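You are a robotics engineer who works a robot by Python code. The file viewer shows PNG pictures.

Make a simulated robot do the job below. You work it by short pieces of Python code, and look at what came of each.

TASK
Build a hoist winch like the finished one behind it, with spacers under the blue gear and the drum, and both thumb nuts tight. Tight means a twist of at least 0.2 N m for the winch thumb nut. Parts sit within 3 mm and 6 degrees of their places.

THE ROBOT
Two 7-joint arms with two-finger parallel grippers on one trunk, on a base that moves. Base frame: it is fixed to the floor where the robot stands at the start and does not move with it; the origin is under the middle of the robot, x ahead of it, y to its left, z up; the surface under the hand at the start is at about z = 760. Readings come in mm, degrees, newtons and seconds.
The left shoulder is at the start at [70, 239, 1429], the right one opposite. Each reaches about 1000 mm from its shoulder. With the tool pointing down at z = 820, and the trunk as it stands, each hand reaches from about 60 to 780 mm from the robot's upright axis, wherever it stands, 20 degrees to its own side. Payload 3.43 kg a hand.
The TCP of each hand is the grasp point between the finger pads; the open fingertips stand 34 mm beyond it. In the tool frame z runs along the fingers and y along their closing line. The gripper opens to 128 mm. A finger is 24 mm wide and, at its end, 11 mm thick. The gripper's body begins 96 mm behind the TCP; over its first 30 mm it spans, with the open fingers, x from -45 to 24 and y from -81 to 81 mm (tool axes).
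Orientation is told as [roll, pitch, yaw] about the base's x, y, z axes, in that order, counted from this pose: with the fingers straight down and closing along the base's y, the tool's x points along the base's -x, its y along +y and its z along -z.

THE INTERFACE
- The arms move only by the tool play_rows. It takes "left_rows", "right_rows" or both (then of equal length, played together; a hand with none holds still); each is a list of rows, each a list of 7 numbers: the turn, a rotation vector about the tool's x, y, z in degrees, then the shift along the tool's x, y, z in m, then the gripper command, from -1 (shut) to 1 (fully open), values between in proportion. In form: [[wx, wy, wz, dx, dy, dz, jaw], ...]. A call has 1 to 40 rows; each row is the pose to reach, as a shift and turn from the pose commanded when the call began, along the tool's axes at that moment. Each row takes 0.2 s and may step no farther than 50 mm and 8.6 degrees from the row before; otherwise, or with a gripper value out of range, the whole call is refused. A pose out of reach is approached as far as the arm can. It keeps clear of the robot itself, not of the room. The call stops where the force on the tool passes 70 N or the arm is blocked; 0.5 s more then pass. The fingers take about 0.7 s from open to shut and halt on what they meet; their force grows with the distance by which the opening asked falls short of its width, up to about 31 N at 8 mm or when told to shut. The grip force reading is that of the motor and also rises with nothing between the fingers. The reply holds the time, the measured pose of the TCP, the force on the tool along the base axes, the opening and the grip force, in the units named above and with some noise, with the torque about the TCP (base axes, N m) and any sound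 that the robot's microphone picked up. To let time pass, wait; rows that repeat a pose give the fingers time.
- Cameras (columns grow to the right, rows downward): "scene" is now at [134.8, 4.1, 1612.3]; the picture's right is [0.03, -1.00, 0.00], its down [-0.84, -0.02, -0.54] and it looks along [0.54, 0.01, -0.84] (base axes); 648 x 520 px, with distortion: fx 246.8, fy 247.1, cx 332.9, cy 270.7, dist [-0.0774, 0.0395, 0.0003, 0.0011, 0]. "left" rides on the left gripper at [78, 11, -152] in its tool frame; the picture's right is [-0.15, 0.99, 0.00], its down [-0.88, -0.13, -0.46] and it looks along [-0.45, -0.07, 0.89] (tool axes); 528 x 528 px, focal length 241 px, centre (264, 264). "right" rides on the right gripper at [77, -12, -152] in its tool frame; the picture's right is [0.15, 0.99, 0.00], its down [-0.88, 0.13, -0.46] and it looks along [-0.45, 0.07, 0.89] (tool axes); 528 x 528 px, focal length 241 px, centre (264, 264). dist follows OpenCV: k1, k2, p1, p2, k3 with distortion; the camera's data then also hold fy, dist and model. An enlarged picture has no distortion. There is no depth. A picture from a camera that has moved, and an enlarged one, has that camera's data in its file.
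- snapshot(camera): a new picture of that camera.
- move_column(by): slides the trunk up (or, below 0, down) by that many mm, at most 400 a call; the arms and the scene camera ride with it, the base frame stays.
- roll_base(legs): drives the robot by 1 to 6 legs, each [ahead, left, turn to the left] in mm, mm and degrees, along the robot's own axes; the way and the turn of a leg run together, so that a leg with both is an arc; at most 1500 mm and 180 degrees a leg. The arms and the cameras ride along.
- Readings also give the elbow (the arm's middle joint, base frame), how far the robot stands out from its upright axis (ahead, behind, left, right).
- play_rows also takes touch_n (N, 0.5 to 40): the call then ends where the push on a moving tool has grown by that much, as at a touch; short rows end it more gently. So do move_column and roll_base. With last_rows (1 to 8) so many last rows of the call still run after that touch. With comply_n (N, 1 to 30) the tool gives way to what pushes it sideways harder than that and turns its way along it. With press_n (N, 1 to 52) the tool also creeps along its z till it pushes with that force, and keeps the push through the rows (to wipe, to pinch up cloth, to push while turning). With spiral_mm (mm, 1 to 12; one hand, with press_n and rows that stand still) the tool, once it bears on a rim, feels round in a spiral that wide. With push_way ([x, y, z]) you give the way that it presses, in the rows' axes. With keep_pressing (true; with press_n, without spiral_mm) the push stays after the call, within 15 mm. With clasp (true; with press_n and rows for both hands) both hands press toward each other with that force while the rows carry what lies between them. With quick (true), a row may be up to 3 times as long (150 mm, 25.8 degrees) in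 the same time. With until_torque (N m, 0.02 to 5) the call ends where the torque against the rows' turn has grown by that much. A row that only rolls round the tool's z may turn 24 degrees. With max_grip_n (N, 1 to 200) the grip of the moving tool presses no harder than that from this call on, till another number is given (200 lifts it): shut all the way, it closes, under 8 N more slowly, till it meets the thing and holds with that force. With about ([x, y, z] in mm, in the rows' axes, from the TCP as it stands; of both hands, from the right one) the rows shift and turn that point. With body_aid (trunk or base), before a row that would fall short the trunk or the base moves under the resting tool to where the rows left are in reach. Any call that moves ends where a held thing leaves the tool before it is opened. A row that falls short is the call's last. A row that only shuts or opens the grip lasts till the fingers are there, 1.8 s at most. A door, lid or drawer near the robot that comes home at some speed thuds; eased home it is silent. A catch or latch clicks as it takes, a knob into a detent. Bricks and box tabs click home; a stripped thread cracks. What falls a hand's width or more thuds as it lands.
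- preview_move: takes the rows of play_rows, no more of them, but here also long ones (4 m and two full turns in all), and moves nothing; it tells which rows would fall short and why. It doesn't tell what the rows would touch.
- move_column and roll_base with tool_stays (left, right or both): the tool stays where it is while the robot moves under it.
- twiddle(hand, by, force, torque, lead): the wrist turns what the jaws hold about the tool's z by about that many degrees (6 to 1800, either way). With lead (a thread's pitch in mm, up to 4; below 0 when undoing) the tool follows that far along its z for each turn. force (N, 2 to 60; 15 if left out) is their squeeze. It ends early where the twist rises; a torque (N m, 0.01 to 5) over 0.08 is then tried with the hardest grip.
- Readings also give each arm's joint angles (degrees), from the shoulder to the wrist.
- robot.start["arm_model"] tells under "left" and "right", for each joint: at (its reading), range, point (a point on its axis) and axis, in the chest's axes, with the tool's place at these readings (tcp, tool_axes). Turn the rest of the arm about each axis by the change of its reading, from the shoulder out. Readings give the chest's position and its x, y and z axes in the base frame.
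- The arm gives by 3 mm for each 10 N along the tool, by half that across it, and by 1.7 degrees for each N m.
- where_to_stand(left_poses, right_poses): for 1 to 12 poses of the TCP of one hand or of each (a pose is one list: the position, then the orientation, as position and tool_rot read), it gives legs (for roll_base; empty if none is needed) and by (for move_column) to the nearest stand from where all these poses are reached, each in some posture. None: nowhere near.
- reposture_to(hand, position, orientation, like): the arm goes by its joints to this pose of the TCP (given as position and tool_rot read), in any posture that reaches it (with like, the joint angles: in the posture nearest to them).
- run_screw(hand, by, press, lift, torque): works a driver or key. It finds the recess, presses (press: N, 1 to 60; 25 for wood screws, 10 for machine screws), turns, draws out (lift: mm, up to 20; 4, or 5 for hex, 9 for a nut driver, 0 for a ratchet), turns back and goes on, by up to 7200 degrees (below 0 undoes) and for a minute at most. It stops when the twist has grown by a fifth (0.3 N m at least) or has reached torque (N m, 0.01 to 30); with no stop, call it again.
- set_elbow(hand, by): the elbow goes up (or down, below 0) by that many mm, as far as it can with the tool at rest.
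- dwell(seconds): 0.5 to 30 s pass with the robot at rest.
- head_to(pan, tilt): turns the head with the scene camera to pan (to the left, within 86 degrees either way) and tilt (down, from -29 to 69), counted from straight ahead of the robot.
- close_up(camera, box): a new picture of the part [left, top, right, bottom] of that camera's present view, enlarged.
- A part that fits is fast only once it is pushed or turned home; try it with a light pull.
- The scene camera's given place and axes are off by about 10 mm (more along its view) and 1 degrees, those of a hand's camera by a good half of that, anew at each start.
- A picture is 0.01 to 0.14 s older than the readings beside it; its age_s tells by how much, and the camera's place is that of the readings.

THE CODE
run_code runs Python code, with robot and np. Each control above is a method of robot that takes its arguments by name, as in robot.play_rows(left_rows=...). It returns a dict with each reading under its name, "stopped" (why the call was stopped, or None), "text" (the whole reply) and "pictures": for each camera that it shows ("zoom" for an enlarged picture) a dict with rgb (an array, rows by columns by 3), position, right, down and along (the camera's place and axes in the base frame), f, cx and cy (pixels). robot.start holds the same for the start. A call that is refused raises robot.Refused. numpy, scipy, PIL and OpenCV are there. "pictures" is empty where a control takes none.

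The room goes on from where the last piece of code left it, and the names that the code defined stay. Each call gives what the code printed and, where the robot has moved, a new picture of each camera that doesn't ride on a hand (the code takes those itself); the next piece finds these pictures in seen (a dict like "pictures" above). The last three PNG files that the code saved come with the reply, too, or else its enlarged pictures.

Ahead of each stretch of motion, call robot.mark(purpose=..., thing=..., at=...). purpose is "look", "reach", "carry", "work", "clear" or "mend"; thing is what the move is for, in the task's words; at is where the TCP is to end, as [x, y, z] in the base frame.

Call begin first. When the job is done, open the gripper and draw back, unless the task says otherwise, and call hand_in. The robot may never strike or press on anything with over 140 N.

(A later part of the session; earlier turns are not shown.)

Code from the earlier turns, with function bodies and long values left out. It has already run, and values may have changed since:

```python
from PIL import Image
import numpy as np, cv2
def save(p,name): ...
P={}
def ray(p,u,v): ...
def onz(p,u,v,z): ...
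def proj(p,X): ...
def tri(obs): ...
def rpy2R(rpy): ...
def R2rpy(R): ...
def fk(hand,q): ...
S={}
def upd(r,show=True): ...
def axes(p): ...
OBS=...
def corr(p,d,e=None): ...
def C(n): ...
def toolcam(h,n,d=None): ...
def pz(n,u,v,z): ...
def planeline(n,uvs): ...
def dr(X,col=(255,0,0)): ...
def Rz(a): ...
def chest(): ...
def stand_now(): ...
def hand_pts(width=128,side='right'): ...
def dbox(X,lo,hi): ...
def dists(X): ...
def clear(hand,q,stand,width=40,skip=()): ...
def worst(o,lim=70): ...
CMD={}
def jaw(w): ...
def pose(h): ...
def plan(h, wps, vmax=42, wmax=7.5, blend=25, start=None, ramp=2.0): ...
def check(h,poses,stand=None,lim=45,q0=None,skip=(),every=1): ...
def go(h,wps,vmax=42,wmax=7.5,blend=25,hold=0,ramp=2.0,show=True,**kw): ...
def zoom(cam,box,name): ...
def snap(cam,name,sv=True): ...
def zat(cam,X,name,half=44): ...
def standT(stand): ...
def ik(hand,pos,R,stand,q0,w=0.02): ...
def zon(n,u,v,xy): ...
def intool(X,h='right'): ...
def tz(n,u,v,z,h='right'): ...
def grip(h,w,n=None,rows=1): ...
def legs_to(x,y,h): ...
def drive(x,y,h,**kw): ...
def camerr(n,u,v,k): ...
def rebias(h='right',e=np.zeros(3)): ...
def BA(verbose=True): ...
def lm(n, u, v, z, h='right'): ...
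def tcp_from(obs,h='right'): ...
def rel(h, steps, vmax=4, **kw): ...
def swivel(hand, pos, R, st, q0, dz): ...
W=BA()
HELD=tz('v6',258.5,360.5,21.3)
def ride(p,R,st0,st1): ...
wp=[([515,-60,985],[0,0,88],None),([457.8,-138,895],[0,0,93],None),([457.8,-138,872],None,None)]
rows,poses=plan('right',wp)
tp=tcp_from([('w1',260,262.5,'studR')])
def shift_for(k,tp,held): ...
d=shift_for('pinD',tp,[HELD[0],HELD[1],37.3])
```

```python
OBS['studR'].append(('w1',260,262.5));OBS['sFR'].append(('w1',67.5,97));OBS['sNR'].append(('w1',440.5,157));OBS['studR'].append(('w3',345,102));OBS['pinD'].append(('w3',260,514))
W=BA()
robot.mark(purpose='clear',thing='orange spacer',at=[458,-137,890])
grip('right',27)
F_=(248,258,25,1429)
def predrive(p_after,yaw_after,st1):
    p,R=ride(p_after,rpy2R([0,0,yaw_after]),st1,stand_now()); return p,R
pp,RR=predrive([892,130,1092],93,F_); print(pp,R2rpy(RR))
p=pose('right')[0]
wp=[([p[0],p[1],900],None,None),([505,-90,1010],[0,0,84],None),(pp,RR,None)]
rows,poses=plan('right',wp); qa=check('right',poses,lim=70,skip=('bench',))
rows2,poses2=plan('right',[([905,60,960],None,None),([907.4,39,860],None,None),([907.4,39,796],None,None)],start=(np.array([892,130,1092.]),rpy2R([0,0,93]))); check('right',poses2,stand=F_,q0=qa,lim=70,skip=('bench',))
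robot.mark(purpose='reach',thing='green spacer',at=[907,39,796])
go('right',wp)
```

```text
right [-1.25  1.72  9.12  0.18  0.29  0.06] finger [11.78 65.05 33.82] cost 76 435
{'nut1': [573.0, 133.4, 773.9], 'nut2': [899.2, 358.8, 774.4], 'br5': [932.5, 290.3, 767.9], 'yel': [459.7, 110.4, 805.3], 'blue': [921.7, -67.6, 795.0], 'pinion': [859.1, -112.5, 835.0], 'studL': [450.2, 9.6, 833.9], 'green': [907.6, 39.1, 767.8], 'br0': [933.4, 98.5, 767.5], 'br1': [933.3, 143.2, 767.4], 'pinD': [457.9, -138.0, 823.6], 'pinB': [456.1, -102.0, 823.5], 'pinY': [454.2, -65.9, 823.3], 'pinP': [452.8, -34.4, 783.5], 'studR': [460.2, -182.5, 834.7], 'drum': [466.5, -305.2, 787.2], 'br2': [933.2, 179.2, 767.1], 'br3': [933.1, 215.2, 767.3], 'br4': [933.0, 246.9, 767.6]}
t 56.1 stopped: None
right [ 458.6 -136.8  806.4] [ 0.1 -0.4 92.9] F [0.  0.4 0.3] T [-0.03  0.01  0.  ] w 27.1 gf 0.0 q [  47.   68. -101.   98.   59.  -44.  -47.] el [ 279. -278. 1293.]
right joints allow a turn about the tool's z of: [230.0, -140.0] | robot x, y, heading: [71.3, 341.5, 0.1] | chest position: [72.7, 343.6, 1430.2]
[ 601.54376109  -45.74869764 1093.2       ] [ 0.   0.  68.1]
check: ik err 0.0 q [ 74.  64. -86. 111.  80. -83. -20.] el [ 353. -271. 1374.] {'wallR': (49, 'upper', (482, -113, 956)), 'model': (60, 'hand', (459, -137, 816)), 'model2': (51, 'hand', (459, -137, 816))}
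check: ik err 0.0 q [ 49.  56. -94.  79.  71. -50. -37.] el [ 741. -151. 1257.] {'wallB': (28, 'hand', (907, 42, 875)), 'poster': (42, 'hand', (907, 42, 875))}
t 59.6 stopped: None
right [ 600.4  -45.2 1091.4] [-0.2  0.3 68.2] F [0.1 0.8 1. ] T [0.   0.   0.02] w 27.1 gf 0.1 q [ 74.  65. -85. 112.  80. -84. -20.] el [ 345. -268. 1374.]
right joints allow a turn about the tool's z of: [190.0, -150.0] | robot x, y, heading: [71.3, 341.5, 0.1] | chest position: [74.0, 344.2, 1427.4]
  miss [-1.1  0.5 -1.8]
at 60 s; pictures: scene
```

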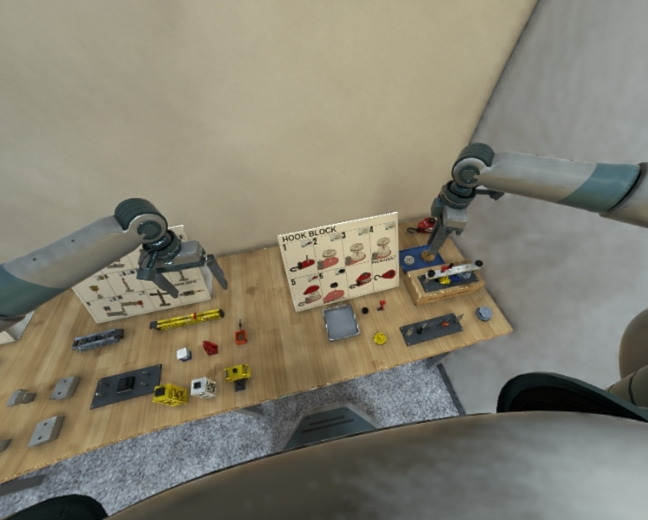

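```python
drive(248,258,25)
zat('right',W['green'],'x1',60)
g=W['green']
wp=[([903,65,950],[0,0,93],None),([g[0],g[1],860],None,None),([g[0],g[1],820],None,None)]
rows,poses=plan('right',wp+[([g[0],g[1],796],None,None)]); check('right',poses,lim=70,skip=('bench',)); print(robot.preview_move(right_rows=rows)['text'])
```

```text
t 61.7 stopped: None
right [ 890.1  127.  1089.9] [-0.2  0.2 92.6] F [-0.1  0.3  0.4] T [ 0.   -0.03  0.  ] w 27.1 gf 0.0 q [ 74.  65. -85. 112.  80. -84. -21.] el [ 749. -183. 1374.]
robot x, y, heading: [247.1, 262.2, 24.4] | chest position: [251.5, 261.4, 1427.7]
x1 predicted [266.1 265.2]
check: ik err 0.0 q [ 50.  56. -94.  79.  72. -50. -38.] el [ 737. -150. 1255.] {'wallB': (28, 'hand', (907, 43, 873)), 'poster': (42, 'hand', (905, 54, 911))}
every row is in reach
at 62 s; pictures: scene, x1.png
```

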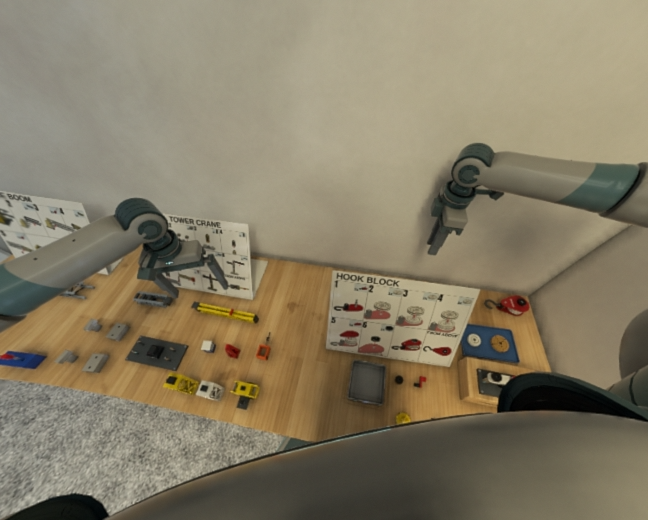

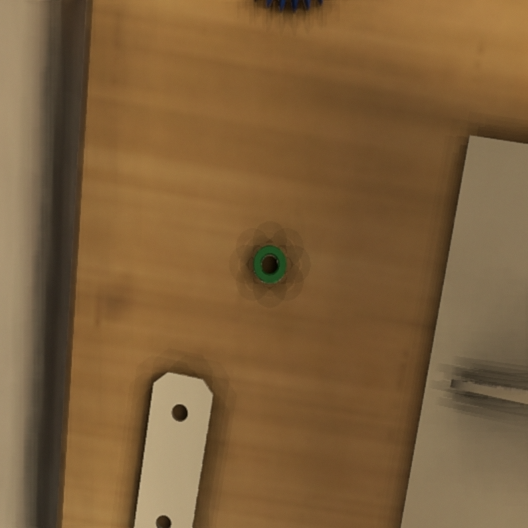

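```python
go('right',wp,hold=1)
print(clear('right',np.array(S['right_joint angles']),stand_now(),26)[0])
zoom('right',[222,180,310,268],'x2'); print(proj(C('x2'),W['green']))
```

```text
t 64.8 stopped: None
right [906.5  41.7 821.1] [ 0.   0.  93.2] F [-0.5  0.4 -0.6] T [0.   0.02 0.  ] w 27.1 gf 0.1 q [ 52.  59. -92.  84.  71. -54. -36.] el [ 732. -162. 1269.]
right joints allow a turn about the tool's z of: [210.0, -140.0] | robot x, y, heading: [247.1, 262.1, 24.4] | chest position: [250.1, 261.3, 1425.0]
  miss [-1.1  2.6  1.1]
{'wallB': (24, 'hand'), 'wallR': (167, 'upper'), 'poster': (64, 'hand'), 'model': (216, 'hand'), 'model2': (233, 'hand'), 'bench': (35, 'hand'), 'poster2': (570, 'hand'), 'poster2b': (561, 'wrist')}
[248.0280994  327.34026577]
at 65 s; pictures: scene, x2.png
```

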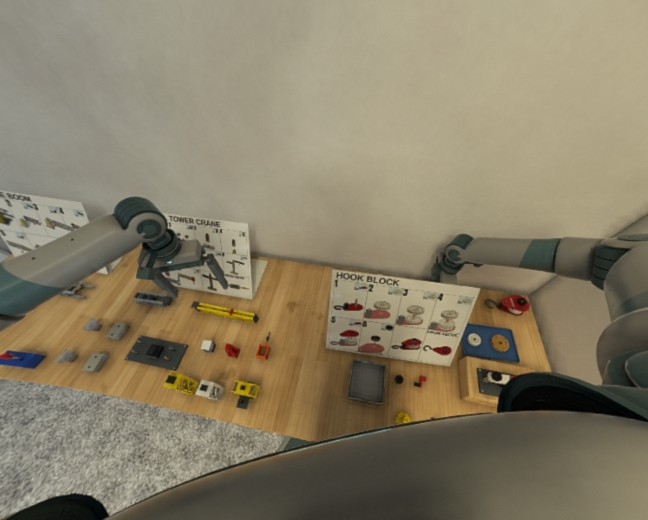

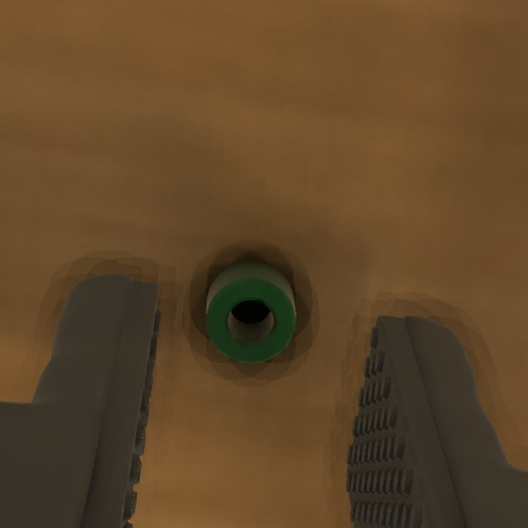

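```python
Xt=lm('x2',251,322,768.1); print(Xt)
d=pose('right')[1]@np.array([Xt[0],Xt[1],0]); dz=795.8-821.0
rel('right',[[d[0],d[1],-10],[d[0],d[1],dz]],vmax=5,touch_n=4)
grip('right',None,20)
zoom('right',[222,190,310,278],'x3')
```

```text
[ 1.7291285  -0.90557992 53.        ]
t 66.6 stopped: None
right [910.4  37.7 796. ] [ 0.1  0.  93.2] F [ 1.  -0.5  0.5] T [ 0.    0.   -0.01] w 27.1 gf 0.1 q [ 50.  56. -94.  79.  72. -50. -38.] el [ 734. -152. 1256.]
right joints allow a turn about the tool's z of: [220.0, -130.0] | robot x, y, heading: [247.1, 262.1, 24.4] | chest position: [249.5, 260.9, 1426.5]
  miss [1.8 0.3 1.2]
t 67.7 stopped: None
right [909.   37.4 795.8] [ 0.2  0.  93.2] F [-0.8  0.8  0.9] T [0.   0.   0.03] w 12.0 gf 18.0 q [ 50.  56. -94.  79.  72. -51. -39.] el [ 734. -152. 1256.]
right joints allow a turn about the tool's z of: [220.0, -130.0] | robot x, y, heading: [247.1, 262.1, 24.4] | chest position: [249.4, 260.9, 1426.5]
at 68 s; pictures: scene, x3.png
```

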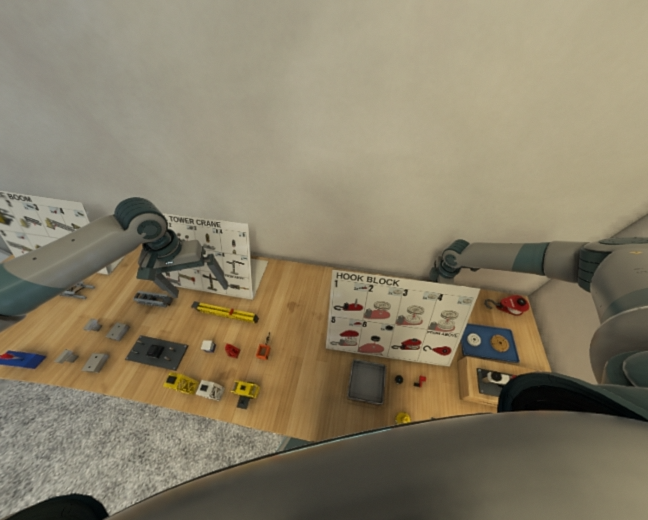

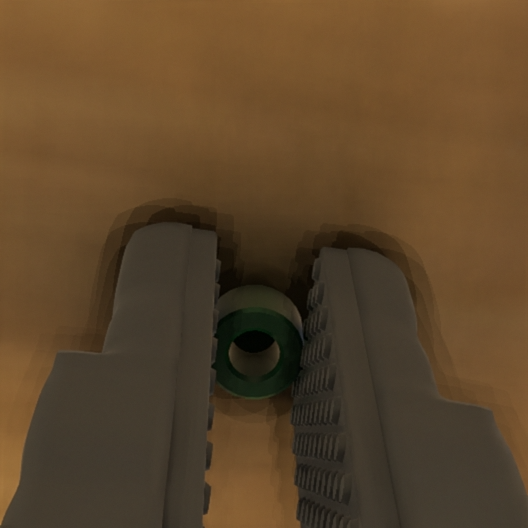

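```python
HELD=tz('x3',255,353.5,27.7); print(HELD)
robot.mark(purpose='carry',thing='green spacer (under the blue gear)',at=[456,-102,804])
go('right',[([905,40,860],None,None),([898,75,1000],None,None),([890,115,1092],None,None)])
drive(70,348,0)
wp=[([500,-80,985],[0,0,88],None),([456.1,-102,900],[0,0,93],None),([456.1,-102,871],None,None)]
rows,poses=plan('right',wp); check('right',poses,lim=70,skip=('bench',))
m=min(clear('right',ik('right',p,R,stand_now(),np.array(S['right_joint angles']))[0],stand_now(),12)[0]['wallR'][0] for p,R,w in poses)
assert m>35
go('right',wp,hold=1)
zoom('right',[222,150,342,270],'y1'); print(proj(C('y1'),W['pinD']))
```

```text
[-1.60390636e+00  1.55157528e-02  2.77000000e+01]
t 70.0 stopped: None
right [ 891.1  115.1 1091.5] [ 0.1  0.1 93.1] F [-0.3  0.1 -0.6] T [-0.01 -0.02  0.  ] w 12.0 gf 18.1 q [ 73.  66. -84. 112.  80. -83. -23.] el [ 745. -192. 1378.]
right joints allow a turn about the tool's z of: [190.0, -150.0] | robot x, y, heading: [247.1, 262.1, 24.4] | chest position: [250.1, 260.8, 1428.1]
  miss [ 1.1  0.1 -0.5]
t 72.5 stopped: None
right [ 592.   -59.5 1090.8] [-0.1  0.  68.2] F [-0.9 -0.4  0.4] T [-0.01  0.01  0.02] w 12.0 gf 17.9 q [ 73.  66. -84. 112.  80. -83. -23.] el [ 330. -274. 1376.]
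robot x, y, heading: [69.3, 345.5, -0.4] | chest position: [73.7, 343.4, 1427.6]
check: ik err 0.0 q [ 51.  71. -98. 110.  57. -55. -42.] el [ 269. -290. 1316.] {'wallR': (58, 'upper', (477, -91, 941)), 'model2': (60, 'hand', (517, -76, 1005))}
t 74.9 stopped: None
right [ 454.6 -103.5  871.1] [-0.1 -0.1 92.9] F [ 0.6  0.2 -0.1] T [-0.01 -0.03  0.02] w 12.0 gf 18.0 q [ 50.  71. -97. 111.  57. -54. -42.] el [ 260. -290. 1319.]
right joints allow a turn about the tool's z of: [220.0, -140.0] | robot x, y, heading: [69.3, 345.6, -0.4] | chest position: [71.4, 344.0, 1428.1]
  miss [-1.5 -1.5  0.1]
[210.98437125 199.12178348]
at 75 s; pictures: scene, y1.png
```

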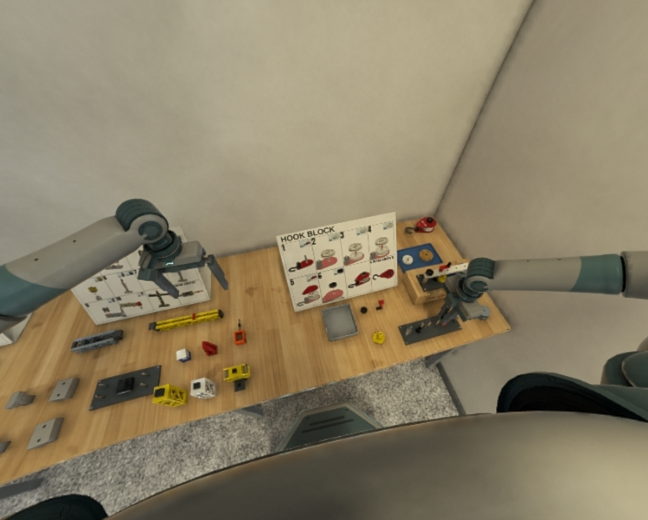

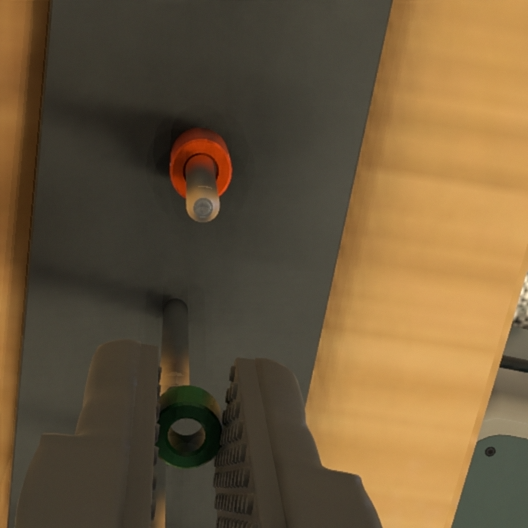

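```python
print(tz('y1',186.5,434.5,27.7))
tp=tcp_from([('y1',203,208.5,'pinD')])
d=shift_for('pinB',tp,[HELD[0],HELD[1],35.7])
rel('right',[[d[0],d[1],-4],[d[0],d[1],801.5-871.1]],vmax=5,touch_n=6)
zoom('right',[222,190,310,278],'y2')
```

```text
[-1.4775664  -0.09297725 27.7       ]
  tcp by landmarks [[453.8, -104.3, 871.1]]
  shift [  2.31   0.64 -11.95]
t 78.9 stopped: stopped in row 16 (right hand): the force on the tool changed by as much as was asked; the commanded pose now lies on the row's line, as far along as the tool got
right [ 456.3 -102.5  802.8] [ 0.   0.  92.9] F [-0.1 -1.8  0.9] T [-0.06  0.02  0.03] w 12.0 gf 17.9 q [ 45.  65. -98. 101.  55. -49. -42.] el [ 278. -269. 1278.]
right joints allow a turn about the tool's z of: [230.0, -150.0] | robot x, y, heading: [69.3, 345.6, -0.4] | chest position: [71.4, 343.7, 1428.0] | stopped in row 16 (right hand): the force on the tool changed by as much as was asked; the commanded pose now lies on the row's line, as far along as the tool got
at 79 s; pictures: scene, y2.png
```

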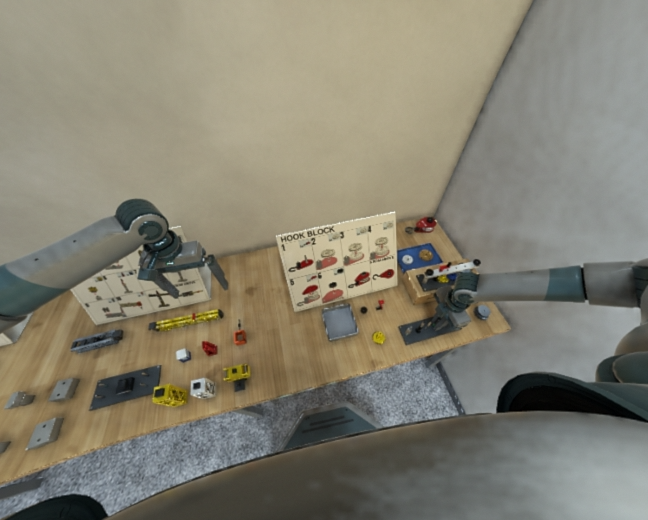

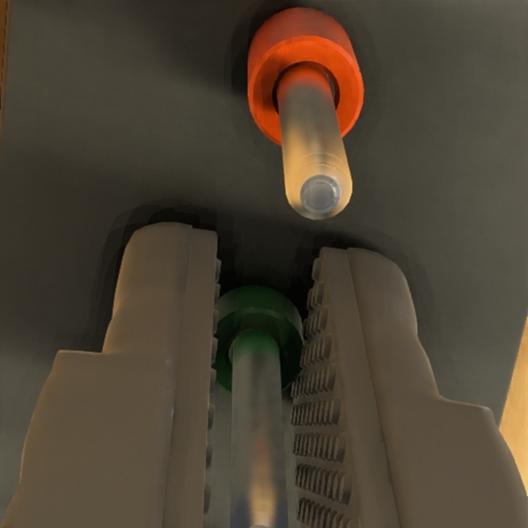

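```python
robot.mark(purpose='clear',thing='green spacer',at=[456,-102,890])
grip('right',27)
p=pose('right')[0]; y=W['yel']
robot.mark(purpose='reach',thing='yellow gear',at=[y[0],y[1],814])
wp=[([p[0],p[1],900],None,None),([y[0],y[1],900],[0,0,93],None),([y[0],y[1],855],None,None)]
rows,poses=plan('right',wp); check('right',poses,lim=60,skip=('bench',))
go('right',wp,hold=1)
zoom('right',[215,170,315,270],'z1'); print(proj(C('z1'),W['yel']))
zat('right',W['pinP']+[0,0,-10],'z2',44)
```

```text
t 80.3 stopped: None
right [ 456.9 -101.4  803.4] [ 0.  -0.1 92.9] F [ 0.1  0.  -1. ] T [-0.01 -0.01 -0.01] w 27.0 gf 0.0 q [ 45.  65. -98. 101.  55. -48. -42.] el [ 280. -272. 1275.]
right joints allow a turn about the tool's z of: [230.0, -150.0] | robot x, y, heading: [69.3, 345.6, -0.4] | chest position: [71.5, 344.1, 1428.1]
check: ik err 0.0 q [ 47.  47. -96. 116.  46. -72. -16.] el [ 368. -191. 1215.] {'model2': (53, 'hand', (457, -101, 813))}
t 82.9 stopped: None
right [458.9 109.4 855.7] [ 0.2  0.  93.3] F [ 0.1  0.7 -0.4] T [-0.04  0.01  0.  ] w 27.0 gf 0.2 q [ 48.  48. -96. 116.  46. -72. -16.] el [ 366. -191. 1217.]
right joints allow a turn about the tool's z of: [270.0, -180.0] | robot x, y, heading: [69.3, 345.5, -0.4] | chest position: [72.0, 345.4, 1429.4]
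  miss [-0.8 -1.   0.7]
[252.02011515 351.07440738]
z2 predicted [263.5 216.3]
at 83 s; pictures: scene, z1.png, z2.png
```

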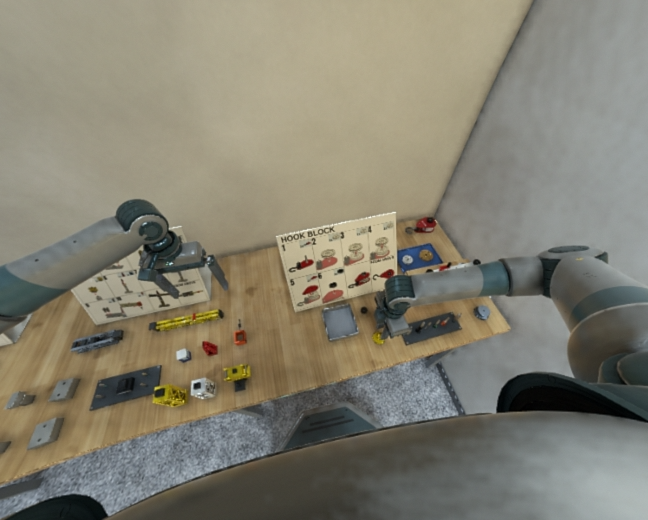

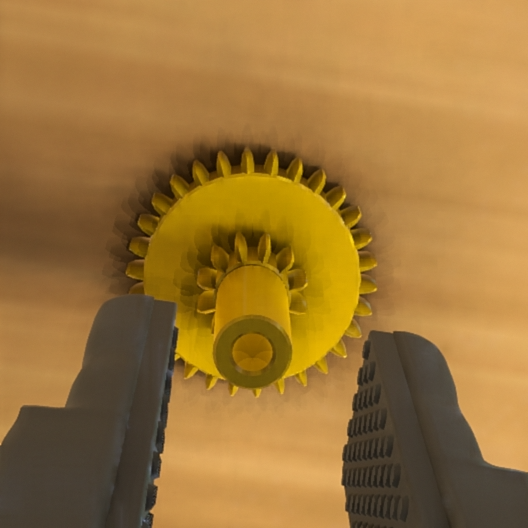

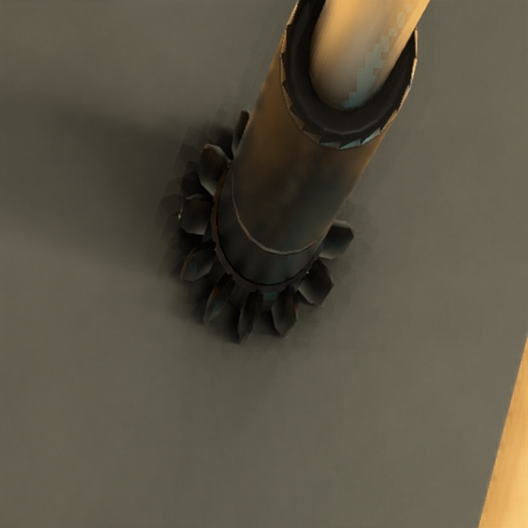

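```python
from scipy.ndimage import map_coordinates
def polar(n,cen,z,r0,r1,cam=None,nr=40,na=720):
    c=cam or C(n); a=np.radians(np.arange(na)*360/na); rr=np.linspace(r0,r1,nr)
    X=np.stack([cen[0]+rr[:,None]*np.cos(a),cen[1]+rr[:,None]*np.sin(a),np.full((nr,na),z)],-1)-np.array(c['position'])
    q=np.stack([X@np.array(c['right']),X@np.array(c['down']),X@np.array(c['along'])],-1)
    u=c['f']*q[...,0]/q[...,2]+c['cx']; v=c['f']*q[...,1]/q[...,2]+c['cy']
    im=np.asarray(P[n]['rgb']).astype(float)
    return np.stack([map_coordinates(im[...,k],[v-0.5,u-0.5],order=1) for k in range(3)],-1)
def showpolar(n,cen,z,r0,r1,name,gain=1,cam=None):
    I=np.clip(polar(n,cen,z,r0,r1,cam,nr=100,na=1440)*gain,0,255).astype(np.uint8)[::-1]
    rows=[]
    for k in range(2):
        J=np.vstack([I[:,720*k:720*k+720],np.full((24,720,3),255,np.uint8)]); J=cv2.resize(J,None,fx=1.6,fy=1.6)
        for a in range(0,180,6):
            x=int(a*4*1.6); cv2.line(J,(x,160),(x,168 if a%30 else 175),(0,0,0),1)
            if a%12==0: cv2.putText(J,str(a+180*k),(max(x-12,0),190),0,0.4,(0,0,0),1)
        rows.append(J)
    Image.fromarray(np.vstack(rows)).save(name+'.png')
def ang(n,uvs,cen,z,N):
    out=[]
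    for u,v in uvs:
        X=pz(n,u,v,z)-np.array(cen); out.append((np.degrees(np.arctan2(X[1],X[0])),np.hypot(X[0],X[1])))
    a=np.array(out); ph=np.degrees(np.angle(np.exp(1j*np.radians(a[:,0]*N)).mean()))/N%(360/N)
    print('  angles',a[:,0].round(1),'r',a[:,1].round(1),'phase',round(ph,1)); return ph
yc=pz('z1',252,352,804.3); print(yc)
showpolar('z1',yc,763,17,28,'pol1')
phY=ang('z1',[(221,150),(247,146),(274,149),(301,157),(324,170),(195,160),(173,175)],yc,760.5,30)
phYs=ang('z1',[(239,232),(266,233),(215,245),(291,246)],yc,772,12)
phP=ang('z2',[(205,322),(240,343),(281,337),(181,277)],W['pinP'],768.5,12)
showpolar('z2',W['pinP'],771,5,13,'pol2',gain=2.5)
```

```text
[459.58307584 110.93616019 804.3       ]
  angles [ -64.9  -76.4  -88.4 -101.  -112.8  -52.5  -40.4] r [24.2 24.3 24.1 24.1 24.1 24.1 24. ] phase 7.4
  angles [ -66.8  -91.9  -40.9 -118.6] r [11.4 11.3 11.  11.2] phase 25.5
  angles [ 68.6  96.2 123.9  37.3] r [10.2 10.7 10.8  9.9] phase 6.5
at 83 s; pictures: pol1.png, pol2.png
```

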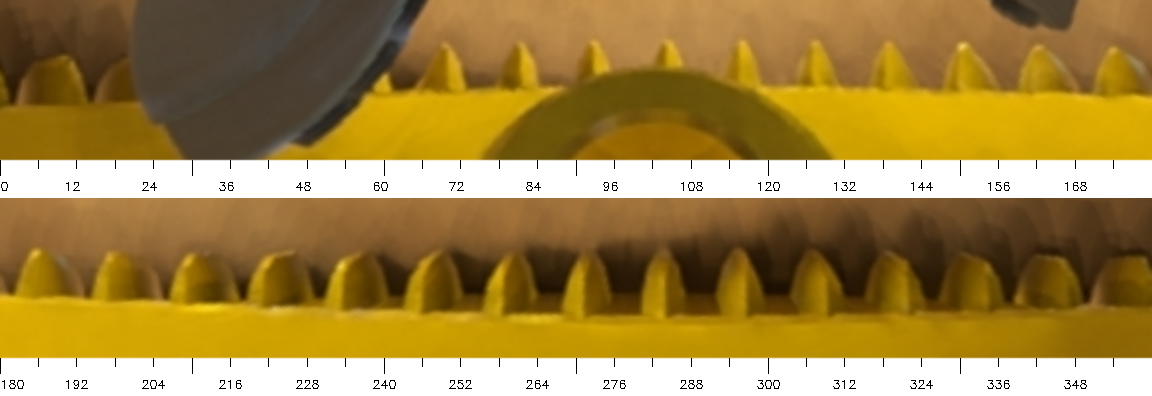

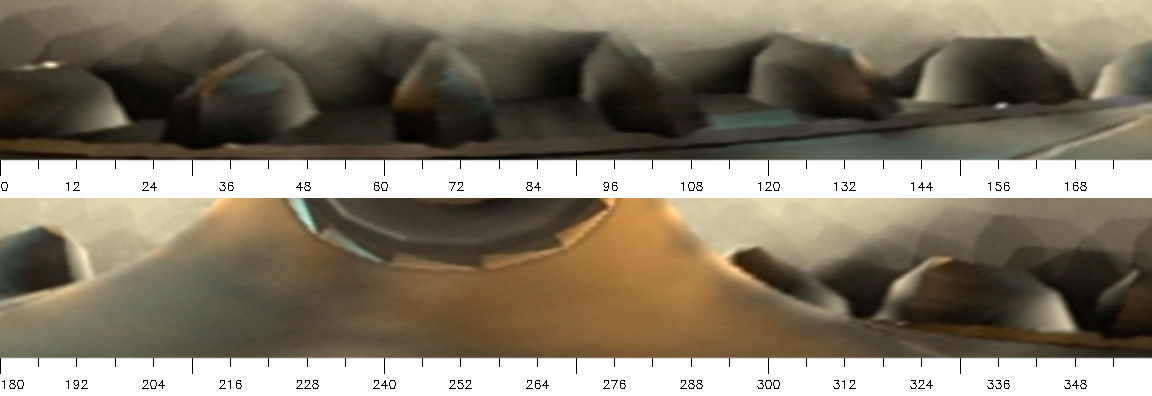

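```python
W['yel']=yc
Xt=lm('z1',252,352,804.3); print(Xt)
d=pose('right')[1]@np.array([Xt[0],Xt[1],0]); p=CMD['right'][0]
go('right',[(p+[d[0],d[1],-15],[0,0,90],None),(p+[d[0],d[1],815-855.5],None,None)],vmax=15,blend=0,ramp=1)
grip('right',None,25)
zoom('right',[205,170,325,290],'z3')
```

```text
[-0.54818665 -1.53503762 51.39495483]
t 84.1 stopped: None
right [460.9 111.6 813.6] [ 0.1  0.1 90.3] F [0.7 0.5 0.8] T [-0.02 -0.02 -0.01] w 27.0 gf 0.0 q [ 44.  45. -96. 110.  44. -69. -15.] el [ 358. -178. 1197.]
right joints allow a turn about the tool's z of: [270.0, -190.0] | robot x, y, heading: [69.3, 345.6, -0.4] | chest position: [72.0, 345.5, 1429.3]
  miss [-0.3  0.5 -0.9]
t 85.1 stopped: None
right [461.6 111.9 814.7] [ 0.1  0.1 90.3] F [ 0.  -0.3  0.1] T [ 0.03 -0.01  0.02] w 12.0 gf 23.9 q [ 44.  45. -96. 110.  44. -69. -15.] el [ 362. -178. 1194.]
right joints allow a turn about the tool's z of: [270.0, -190.0] | robot x, y, heading: [69.3, 345.6, -0.4] | chest position: [72.0, 345.6, 1429.3]
at 85 s; pictures: scene, z3.png
```

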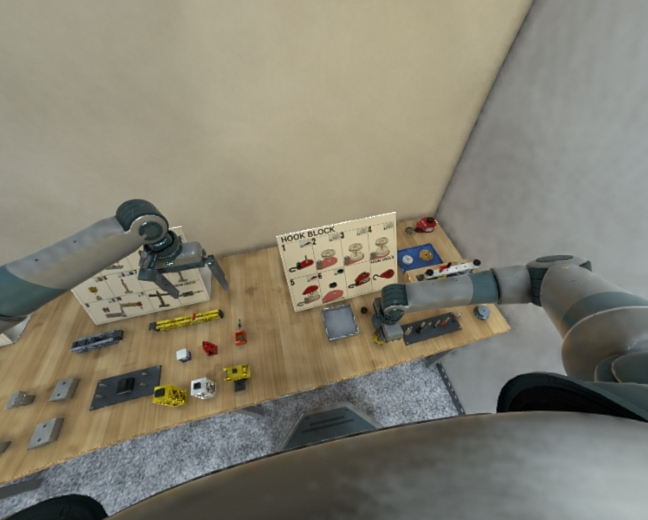

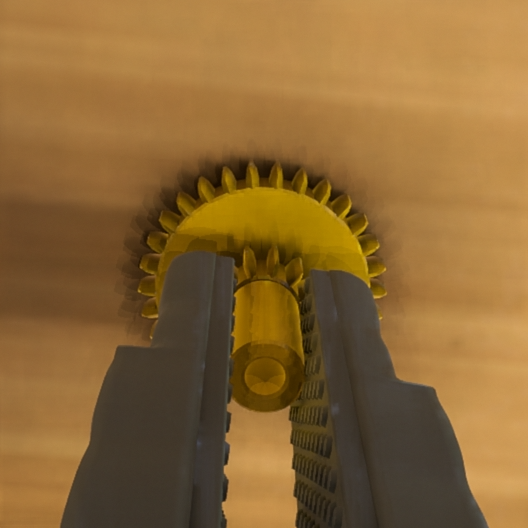

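```python
HELD=tz('z3',265.5,376.5,10.2); print(HELD)
def tool_phase(n,uvs,cen,z,N,h='right'):
    a=np.array([(np.degrees(np.arctan2(X[1],X[0])),np.hypot(X[0],X[1])) for X in [tz(n,u,v,z,h)-cen for u,v in uvs]])
    ph=np.degrees(np.angle(np.exp(1j*np.radians(a[:,0]*N)).mean()))/N; print('  tool angles',a[:,0].round(1),a[:,1].round(1),'phase',round(ph,1)); return ph
tph=tool_phase('z3',[(251,161),(279,161),(303,168),(227,168),(201,177),(329,181)],HELD,54,30)
# world tooth angle = 180+yaw-tph
want=0.5; yaw=93+((want-(180+93-tph))+6)%12-6; print('yaw',yaw)
robot.mark(purpose='carry',thing='yellow gear',at=[454,-66,823])
k=W['pinY']
wp=[([461,110,890],None,None),([458,50,925],None,None),([k[0],k[1]-1,925],[0,0,yaw],None),([k[0],k[1]-1,901],None,None)]
go('right',wp,hold=1,blend=18)
zoom('right',[215,120,335,240],'A1'); print(proj(C('A1'),W['pinB']),proj(C('A1'),W['pinD']))
```

```text
[ 0.86427376  0.13380553 10.2       ]
  tool angles [-14.1  -1.7   9.5 -25.2 -37.6  22.7] [24.3 24.4 24.1 23.9 24.3 23.9] phase -1.7
yaw 94.75926548654809
t 87.4 stopped: None
right [453.9 -66.6 902.6] [ 0.   0.2 95. ] F [-0.3  0.  -0.7] T [-0.03  0.06  0.01] w 12.0 gf 23.4 q [ 51.  70. -94. 117.  56. -62. -39.] el [ 269. -289. 1317.]
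right joints allow a turn about the tool's z of: [220.0, -140.0] | robot x, y, heading: [69.3, 345.6, -0.4] | chest position: [72.0, 343.4, 1428.7]
  miss [-0.3  0.3  1.6]
[237.46496158 305.15396268] [273.48245941 112.57957744]
at 87 s; pictures: scene, A1.png
```

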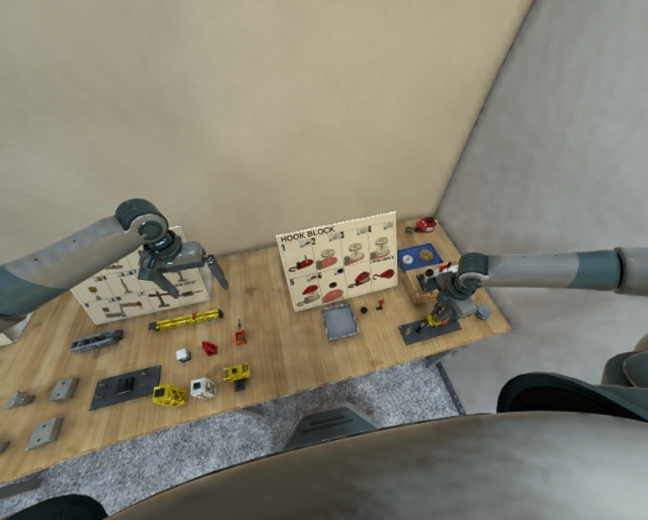

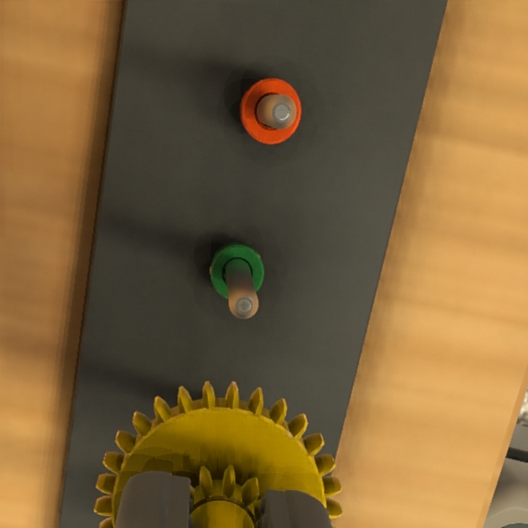

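```python
tp=tcp_from([('A1',244,305.5,'pinB'),('A1',281.5,112,'pinD')])
d=shift_for('pinY',tp,[HELD[0],HELD[1],54.3])
rel('right',[[d[0],d[1],-5],[d[0],d[1],820-902]],vmax=5,touch_n=5)
zoom('right',[205,170,325,290],'A2')
```

```text
tcp by landmarks [[453.3, -67.0, 902.6], [453.3, -66.8, 902.6]]
  shift [  0.91   2.05 -25.04]
t 91.8 stopped: stopped in row 18 (right hand): the force on the tool changed by as much as was asked; the commanded pose now lies on the row's line, as far along as the tool got
right [454.9 -64.6 821.9] [ 0.1  0.  94.9] F [ 1.3  0.9 -0.2] T [ 0.04 -0.02  0.  ] w 12.0 gf 24.1 q [ 46.  64. -97. 107.  52. -54. -38.] el [ 287. -267. 1275.]
right joints allow a turn about the tool's z of: [310.0, -150.0] | robot x, y, heading: [69.3, 345.5, -0.4] | chest position: [72.1, 343.3, 1428.2] | stopped in row 18 (right hand): the force on the tool changed by as much as was asked; the commanded pose now lies on the row's line, as far along as the tool got
at 92 s; pictures: scene, A2.png
```

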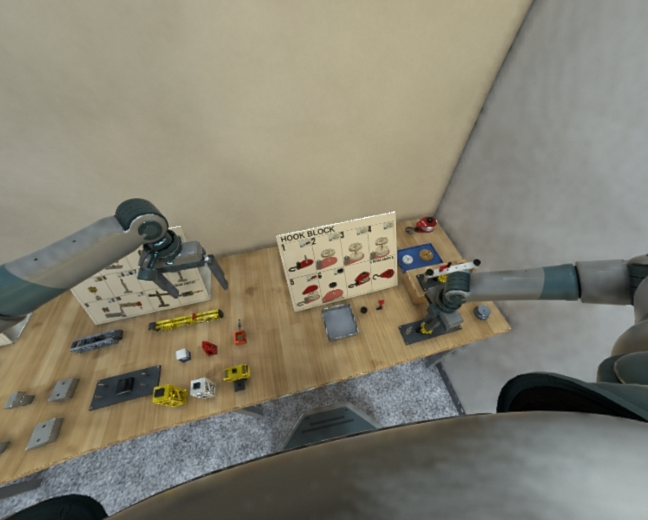

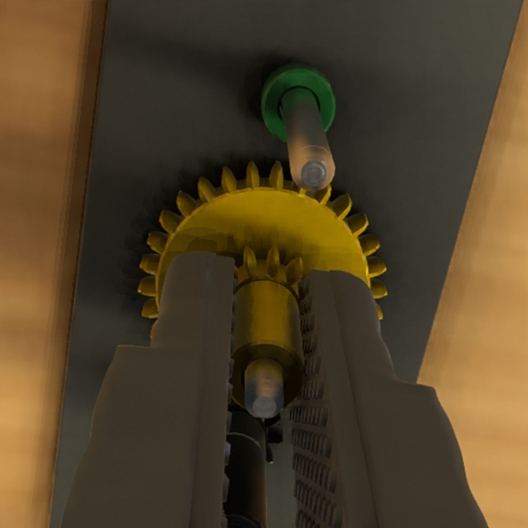

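```python
print(tool_phase('A2',[(248,248),(274,248),(299,258)],HELD,41,12))
robot.mark(purpose='clear',thing='yellow gear',at=[454,-66,900])
grip('right',27)
p=pose('right')[0]; b=W['blue']
for F2,arr in [((200,300,15,1428),[860,-75,1010]),((220,260,15,1428),[860,-85,1010])]:
    pp,RR=predrive(arr,93,F2); print(F2,pp.round(),R2rpy(RR).round())
    wp=[([p[0],p[1],900],None,None),([490,-90,990],[0,0,88],None),(pp,RR,None)]
    rows,poses=plan('right',wp); qa=check('right',poses,lim=70,skip=('bench',))
    rows2,poses2=plan('right',[([b[0],b[1],900],None,None),([b[0],b[1],812],None,None)],start=(np.array(arr,float),rpy2R([0,0,93]))); check('right',poses2,stand=F2,q0=qa,lim=70,skip=('bench',))
```

```text
tool angles [-22.8   0.5  25.3] [11.9 11.6 11.5] phase 0.8
0.7615815973607917
t 92.3 stopped: None
right [453.5 -65.5 822.2] [ 0.1  0.  94.9] F [0.4 0.5 0. ] T [ 0.   -0.02  0.02] w 27.1 gf 0.1 q [ 46.  64. -97. 107.  52. -54. -38.] el [ 287. -267. 1275.]
right joints allow a turn about the tool's z of: [310.0, -150.0] | robot x, y, heading: [69.3, 345.5, -0.4] | chest position: [71.9, 343.2, 1428.3]
(200, 300, 15, 1428) [ 606. -191. 1010.] [ 0.  0. 78.]
check: ik err 0.0 q [ 65.  70. -86.  92.  81. -72. -54.] el [ 301. -288. 1357.] {'wallR': (55, 'upper', (486, -88, 979)), 'model': (65, 'hand', (454, -66, 833)), 'model2': (31, 'hand', (544, -137, 999))}
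check: ik err 0.0 q [ 52.  47. -86.  52.  85. -56. -73.] el [ 651. -132. 1240.] {'wallB': (19, 'hand', (922, -68, 848)), 'poster': (44, 'hand', (895, -71, 948))}
(220, 260, 15, 1428) [ 595. -157. 1010.] [ 0.  0. 78.]
check: ik err 0.0 q [ 65.  69. -86.  98.  78. -72. -48.] el [ 302. -287. 1355.] {'wallR': (55, 'upper', (501, -97, 991)), 'model': (65, 'hand', (454, -66, 832)), 'model2': (34, 'hand', (532, -117, 998))}
check: ik err 0.0 q [ 52.  48. -88.  61.  80. -56. -63.] el [ 668. -178. 1242.] {'wallB': (19, 'hand', (922, -68, 848)), 'wallR': (54, 'upper', (864, -84, 1002)), 'poster': (47, 'hand', (895, -75, 948))}
at 92 s; pictures: scene
```

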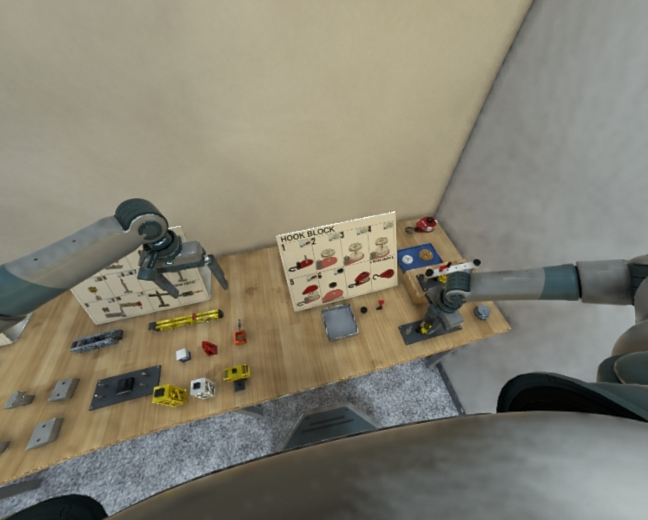

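```python
F2=(200,300,15,1428)
pp,RR=predrive([860,-82,1015],93,F2)
robot.mark(purpose='reach',thing='blue gear',at=[b[0],b[1],812])
go('right',[([p[0],p[1],900],None,None),([490,-90,995],[0,0,88],None),(pp,RR,None)])
drive(200,300,15)
zat('right',b,'B0',60)
wp=[([b[0]-6,b[1],910],[0,0,93],None),([b[0],b[1],845],None,None)]
rows,poses=plan('right',wp+[([b[0],b[1],812],None,None)]); check('right',poses,lim=60,skip=('bench',)); print(robot.preview_move(right_rows=rows)['text'])
```

```text
t 95.4 stopped: None
right [ 604.8 -198.6 1014.1] [ 0.2 -0.1 77.7] F [0.4 0.1 0.4] T [ 0.04 -0.04  0.01] w 27.1 gf 0.0 q [ 66.  71. -85.  92.  81. -72. -55.] el [ 293. -288. 1357.]
right joints allow a turn about the tool's z of: [220.0, -110.0] | robot x, y, heading: [69.3, 345.6, -0.4] | chest position: [72.5, 342.4, 1426.5]
  miss [ 0.6 -0.5 -1.2]
t 97.6 stopped: None
right [ 862.1  -75.8 1014.6] [-0.1  0.1 93.5] F [-0.6 -0.1 -1.1] T [ 0.01 -0.03 -0.02] w 27.1 gf 0.1 q [ 66.  71. -85.  92.  81. -72. -55.] el [ 587. -248. 1357.]
robot x, y, heading: [197.5, 300.9, 15.4] | chest position: [201.1, 299.7, 1426.3]
B0 predicted [262.  264.2]
check: ik err 0.0 q [ 52.  48. -86.  51.  85. -56. -73.] el [ 650. -131. 1239.] {'wallB': (19, 'hand', (922, -68, 821)), 'poster': (45, 'hand', (895, -71, 951))}
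every row is in reach
at 98 s; pictures: scene, B0.png
```

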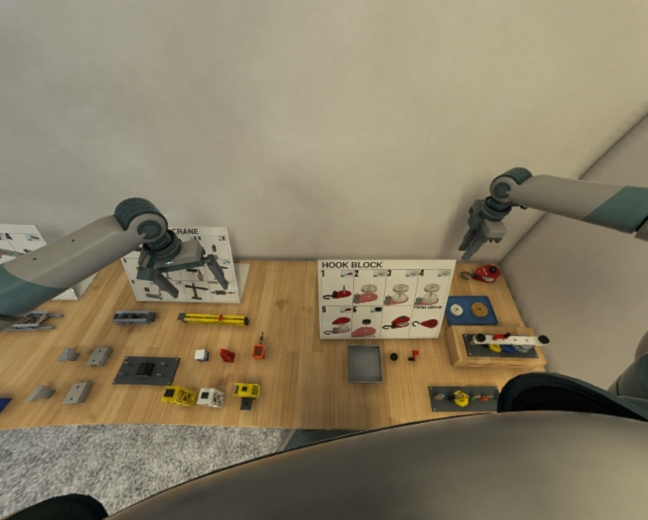

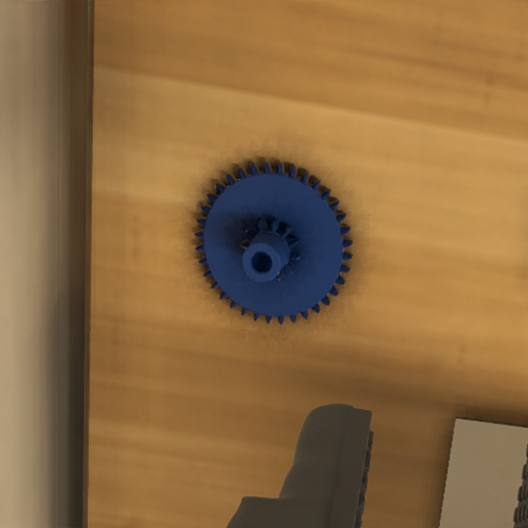

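```python
go('right',wp,hold=1)
zoom('right',[210,170,320,280],'B1'); print(proj(C('B1'),W['blue']))
```

```text
t 99.5 stopped: None
right [921.2 -68.7 843.5] [ 0.  -0.2 93.1] F [-0.7 -0.5  0. ] T [ 0.01  0.01 -0.01] w 27.1 gf 0.1 q [ 55.  52. -86.  58.  84. -58. -70.] el [ 642. -152. 1260.]
right joints allow a turn about the tool's z of: [240.0, -100.0] | robot x, y, heading: [197.4, 300.9, 15.4] | chest position: [203.4, 300.9, 1428.2]
  miss [-0.5 -1.1 -1.5]
[266.41689506 321.66060576]
at 99 s; pictures: scene, B1.png
```

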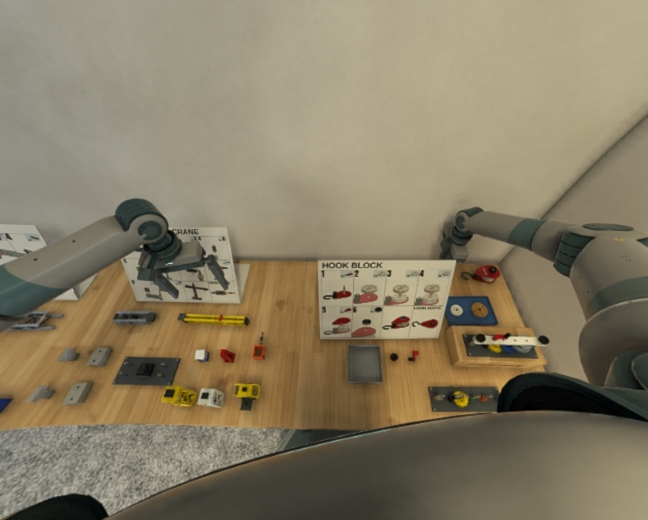

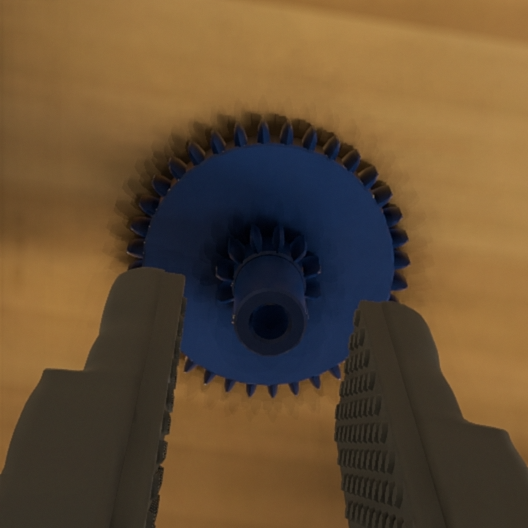

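```python
Xt=lm('B1',268.5,322.5,796); print(Xt)
tph=tool_phase('B1',[(263,119),(288,120),(313,127),(238,122),(214,131)],Xt,Xt[2]+35.5,36)
cur=(180+93.1-tph); turn=((7.6-cur)+5)%10-5; print('turn needed',turn)
d=pose('right')[1]@np.array([Xt[0],Xt[1],0]); p=CMD['right'][0]
go('right',[(p+[d[0],d[1],-12],[0,0,93-turn],None),(p+[d[0],d[1],813-844],None,None)],vmax=15,blend=0,ramp=1)
grip('right',None,25)
zoom('right',[205,170,325,290],'B2')
```

```text
[ 0.82893578  1.01034402 47.49739584]
  tool angles [-10.   -0.3   9.9 -19.9 -29.9] [28.3 28.4 28.3 28.3 28. ] phase -0.0
turn needed 4.4683451029729895
t 100.6 stopped: None
right [920.8 -68.9 811.8] [ 0.2 -0.2 88.7] F [ 0.5 -0.5  0.5] T [0.01 0.05 0.01] w 27.1 gf 0.1 q [ 52.  48. -85.  52.  84. -56. -69.] el [ 650. -135. 1243.]
right joints allow a turn about the tool's z of: [240.0, -100.0] | robot x, y, heading: [197.4, 300.9, 15.4] | chest position: [203.6, 301.0, 1428.2]
  miss [ 0.1 -0.4 -2.2]
t 101.7 stopped: None
right [921.1 -68.6 813.2] [ 0.3 -0.1 88.5] F [-0.4  0.1  0.3] T [-0.01 -0.05 -0.02] w 11.6 gf 24.9 q [ 52.  48. -85.  52.  84. -56. -69.] el [ 643. -135. 1244.]
right joints allow a turn about the tool's z of: [240.0, -100.0] | robot x, y, heading: [197.4, 300.9, 15.4] | chest position: [203.4, 301.0, 1428.2]
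at 102 s; pictures: scene, B2.png
```

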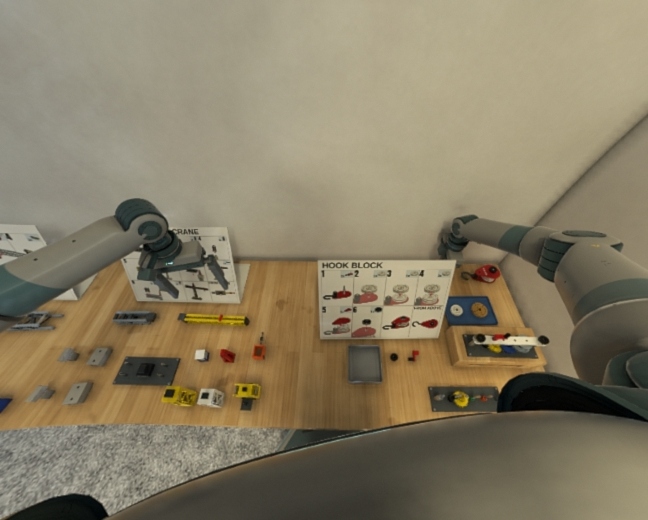

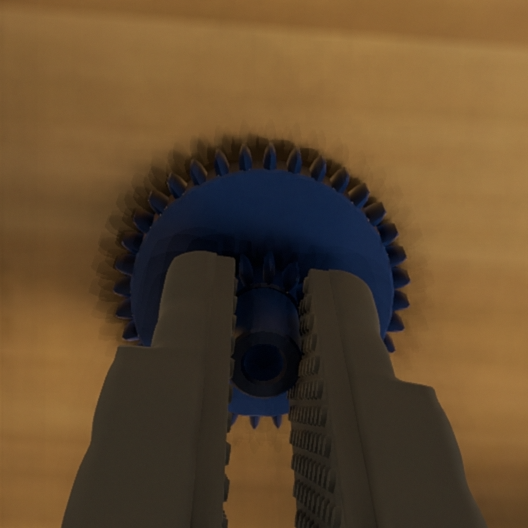

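```python
HELD=tz('B2',264,363,16.7); print(HELD)
tph=tool_phase('B2',[(246,144),(271,143),(297,146),(219,150),(323,156)],HELD,52.3,36)
yaw=93+((7.6-(180+93-tph))+5)%10-5; print('yaw',yaw)
robot.mark(purpose='carry',thing='blue gear',at=[456,-102,829])
go('right',[([917,-68,880],None,None),([895,-74,960],[0,0,92],None),([860,-80,1025],[0,0,93],None)])
drive(70,346,0)
k=W['pinB']
wp=[([520,-140,1000],[0,0,86],None),([k[0],k[1],925],[0,0,yaw],None),([k[0],k[1],890],None,None)]
rows,poses=plan('right',wp); check('right',poses,lim=70,skip=('bench',))
go('right',wp,hold=1)
zoom('right',[215,90,335,210],'B3'); print(proj(C('B3'),W['pinD']),proj(C('B3'),W['studR']))
```

```text
[ 0.30575666  0.02810309 16.7       ]
  tool angles [-14.7  -5.4   4.3 -25.1  14.7] [28.5 28.5 28.7 28.4 28.4] phase 4.8
yaw 92.36426645144604
t 103.6 stopped: None
right [ 859.9  -79.1 1024.1] [ 0.1  0.  92.7] F [-0.1  0.4 -0.6] T [ 0.   -0.02  0.  ] w 11.6 gf 24.3 q [ 65.  72. -83.  93.  81. -74. -55.] el [ 580. -256. 1363.]
right joints allow a turn about the tool's z of: [220.0, -110.0] | robot x, y, heading: [197.4, 300.9, 15.4] | chest position: [202.9, 300.0, 1426.7]
  miss [-0.1  0.9 -0.9]
t 105.8 stopped: None
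right [ 610.5 -196.8 1023.7] [ 0.3  0.  77.2] F [0.6 0.2 0.6] T [-0.05 -0.01 -0.01] w 11.6 gf 24.8 q [ 65.  72. -83.  93.  81. -74. -55.] el [ 296. -291. 1361.]
robot x, y, heading: [71.0, 342.9, 0.2] | chest position: [78.9, 343.5, 1426.7]
check: ik err 0.0 q [ 48.  73. -93. 114.  58. -57. -41.] el [ 261. -298. 1322.] {'wallR': (49, 'upper', (511, -135, 989)), 'model2': (42, 'hand', (542, -154, 1006))}
t 108.3 stopped: None
right [ 455.2 -102.5  888.6] [-0.1  0.  92.6] F [-0.6  0.2 -0.7] T [-0.02  0.06 -0.01] w 11.6 gf 24.9 q [ 48.  74. -93. 114.  58. -57. -42.] el [ 255. -296. 1325.]
right joints allow a turn about the tool's z of: [220.0, -130.0] | robot x, y, heading: [70.9, 342.9, 0.2] | chest position: [78.6, 345.6, 1426.2]
  miss [-0.9 -0.5 -1.4]
[231.5204293  456.21839688] [272.78091659 197.85489566]
at 108 s; pictures: scene, B3.png
```

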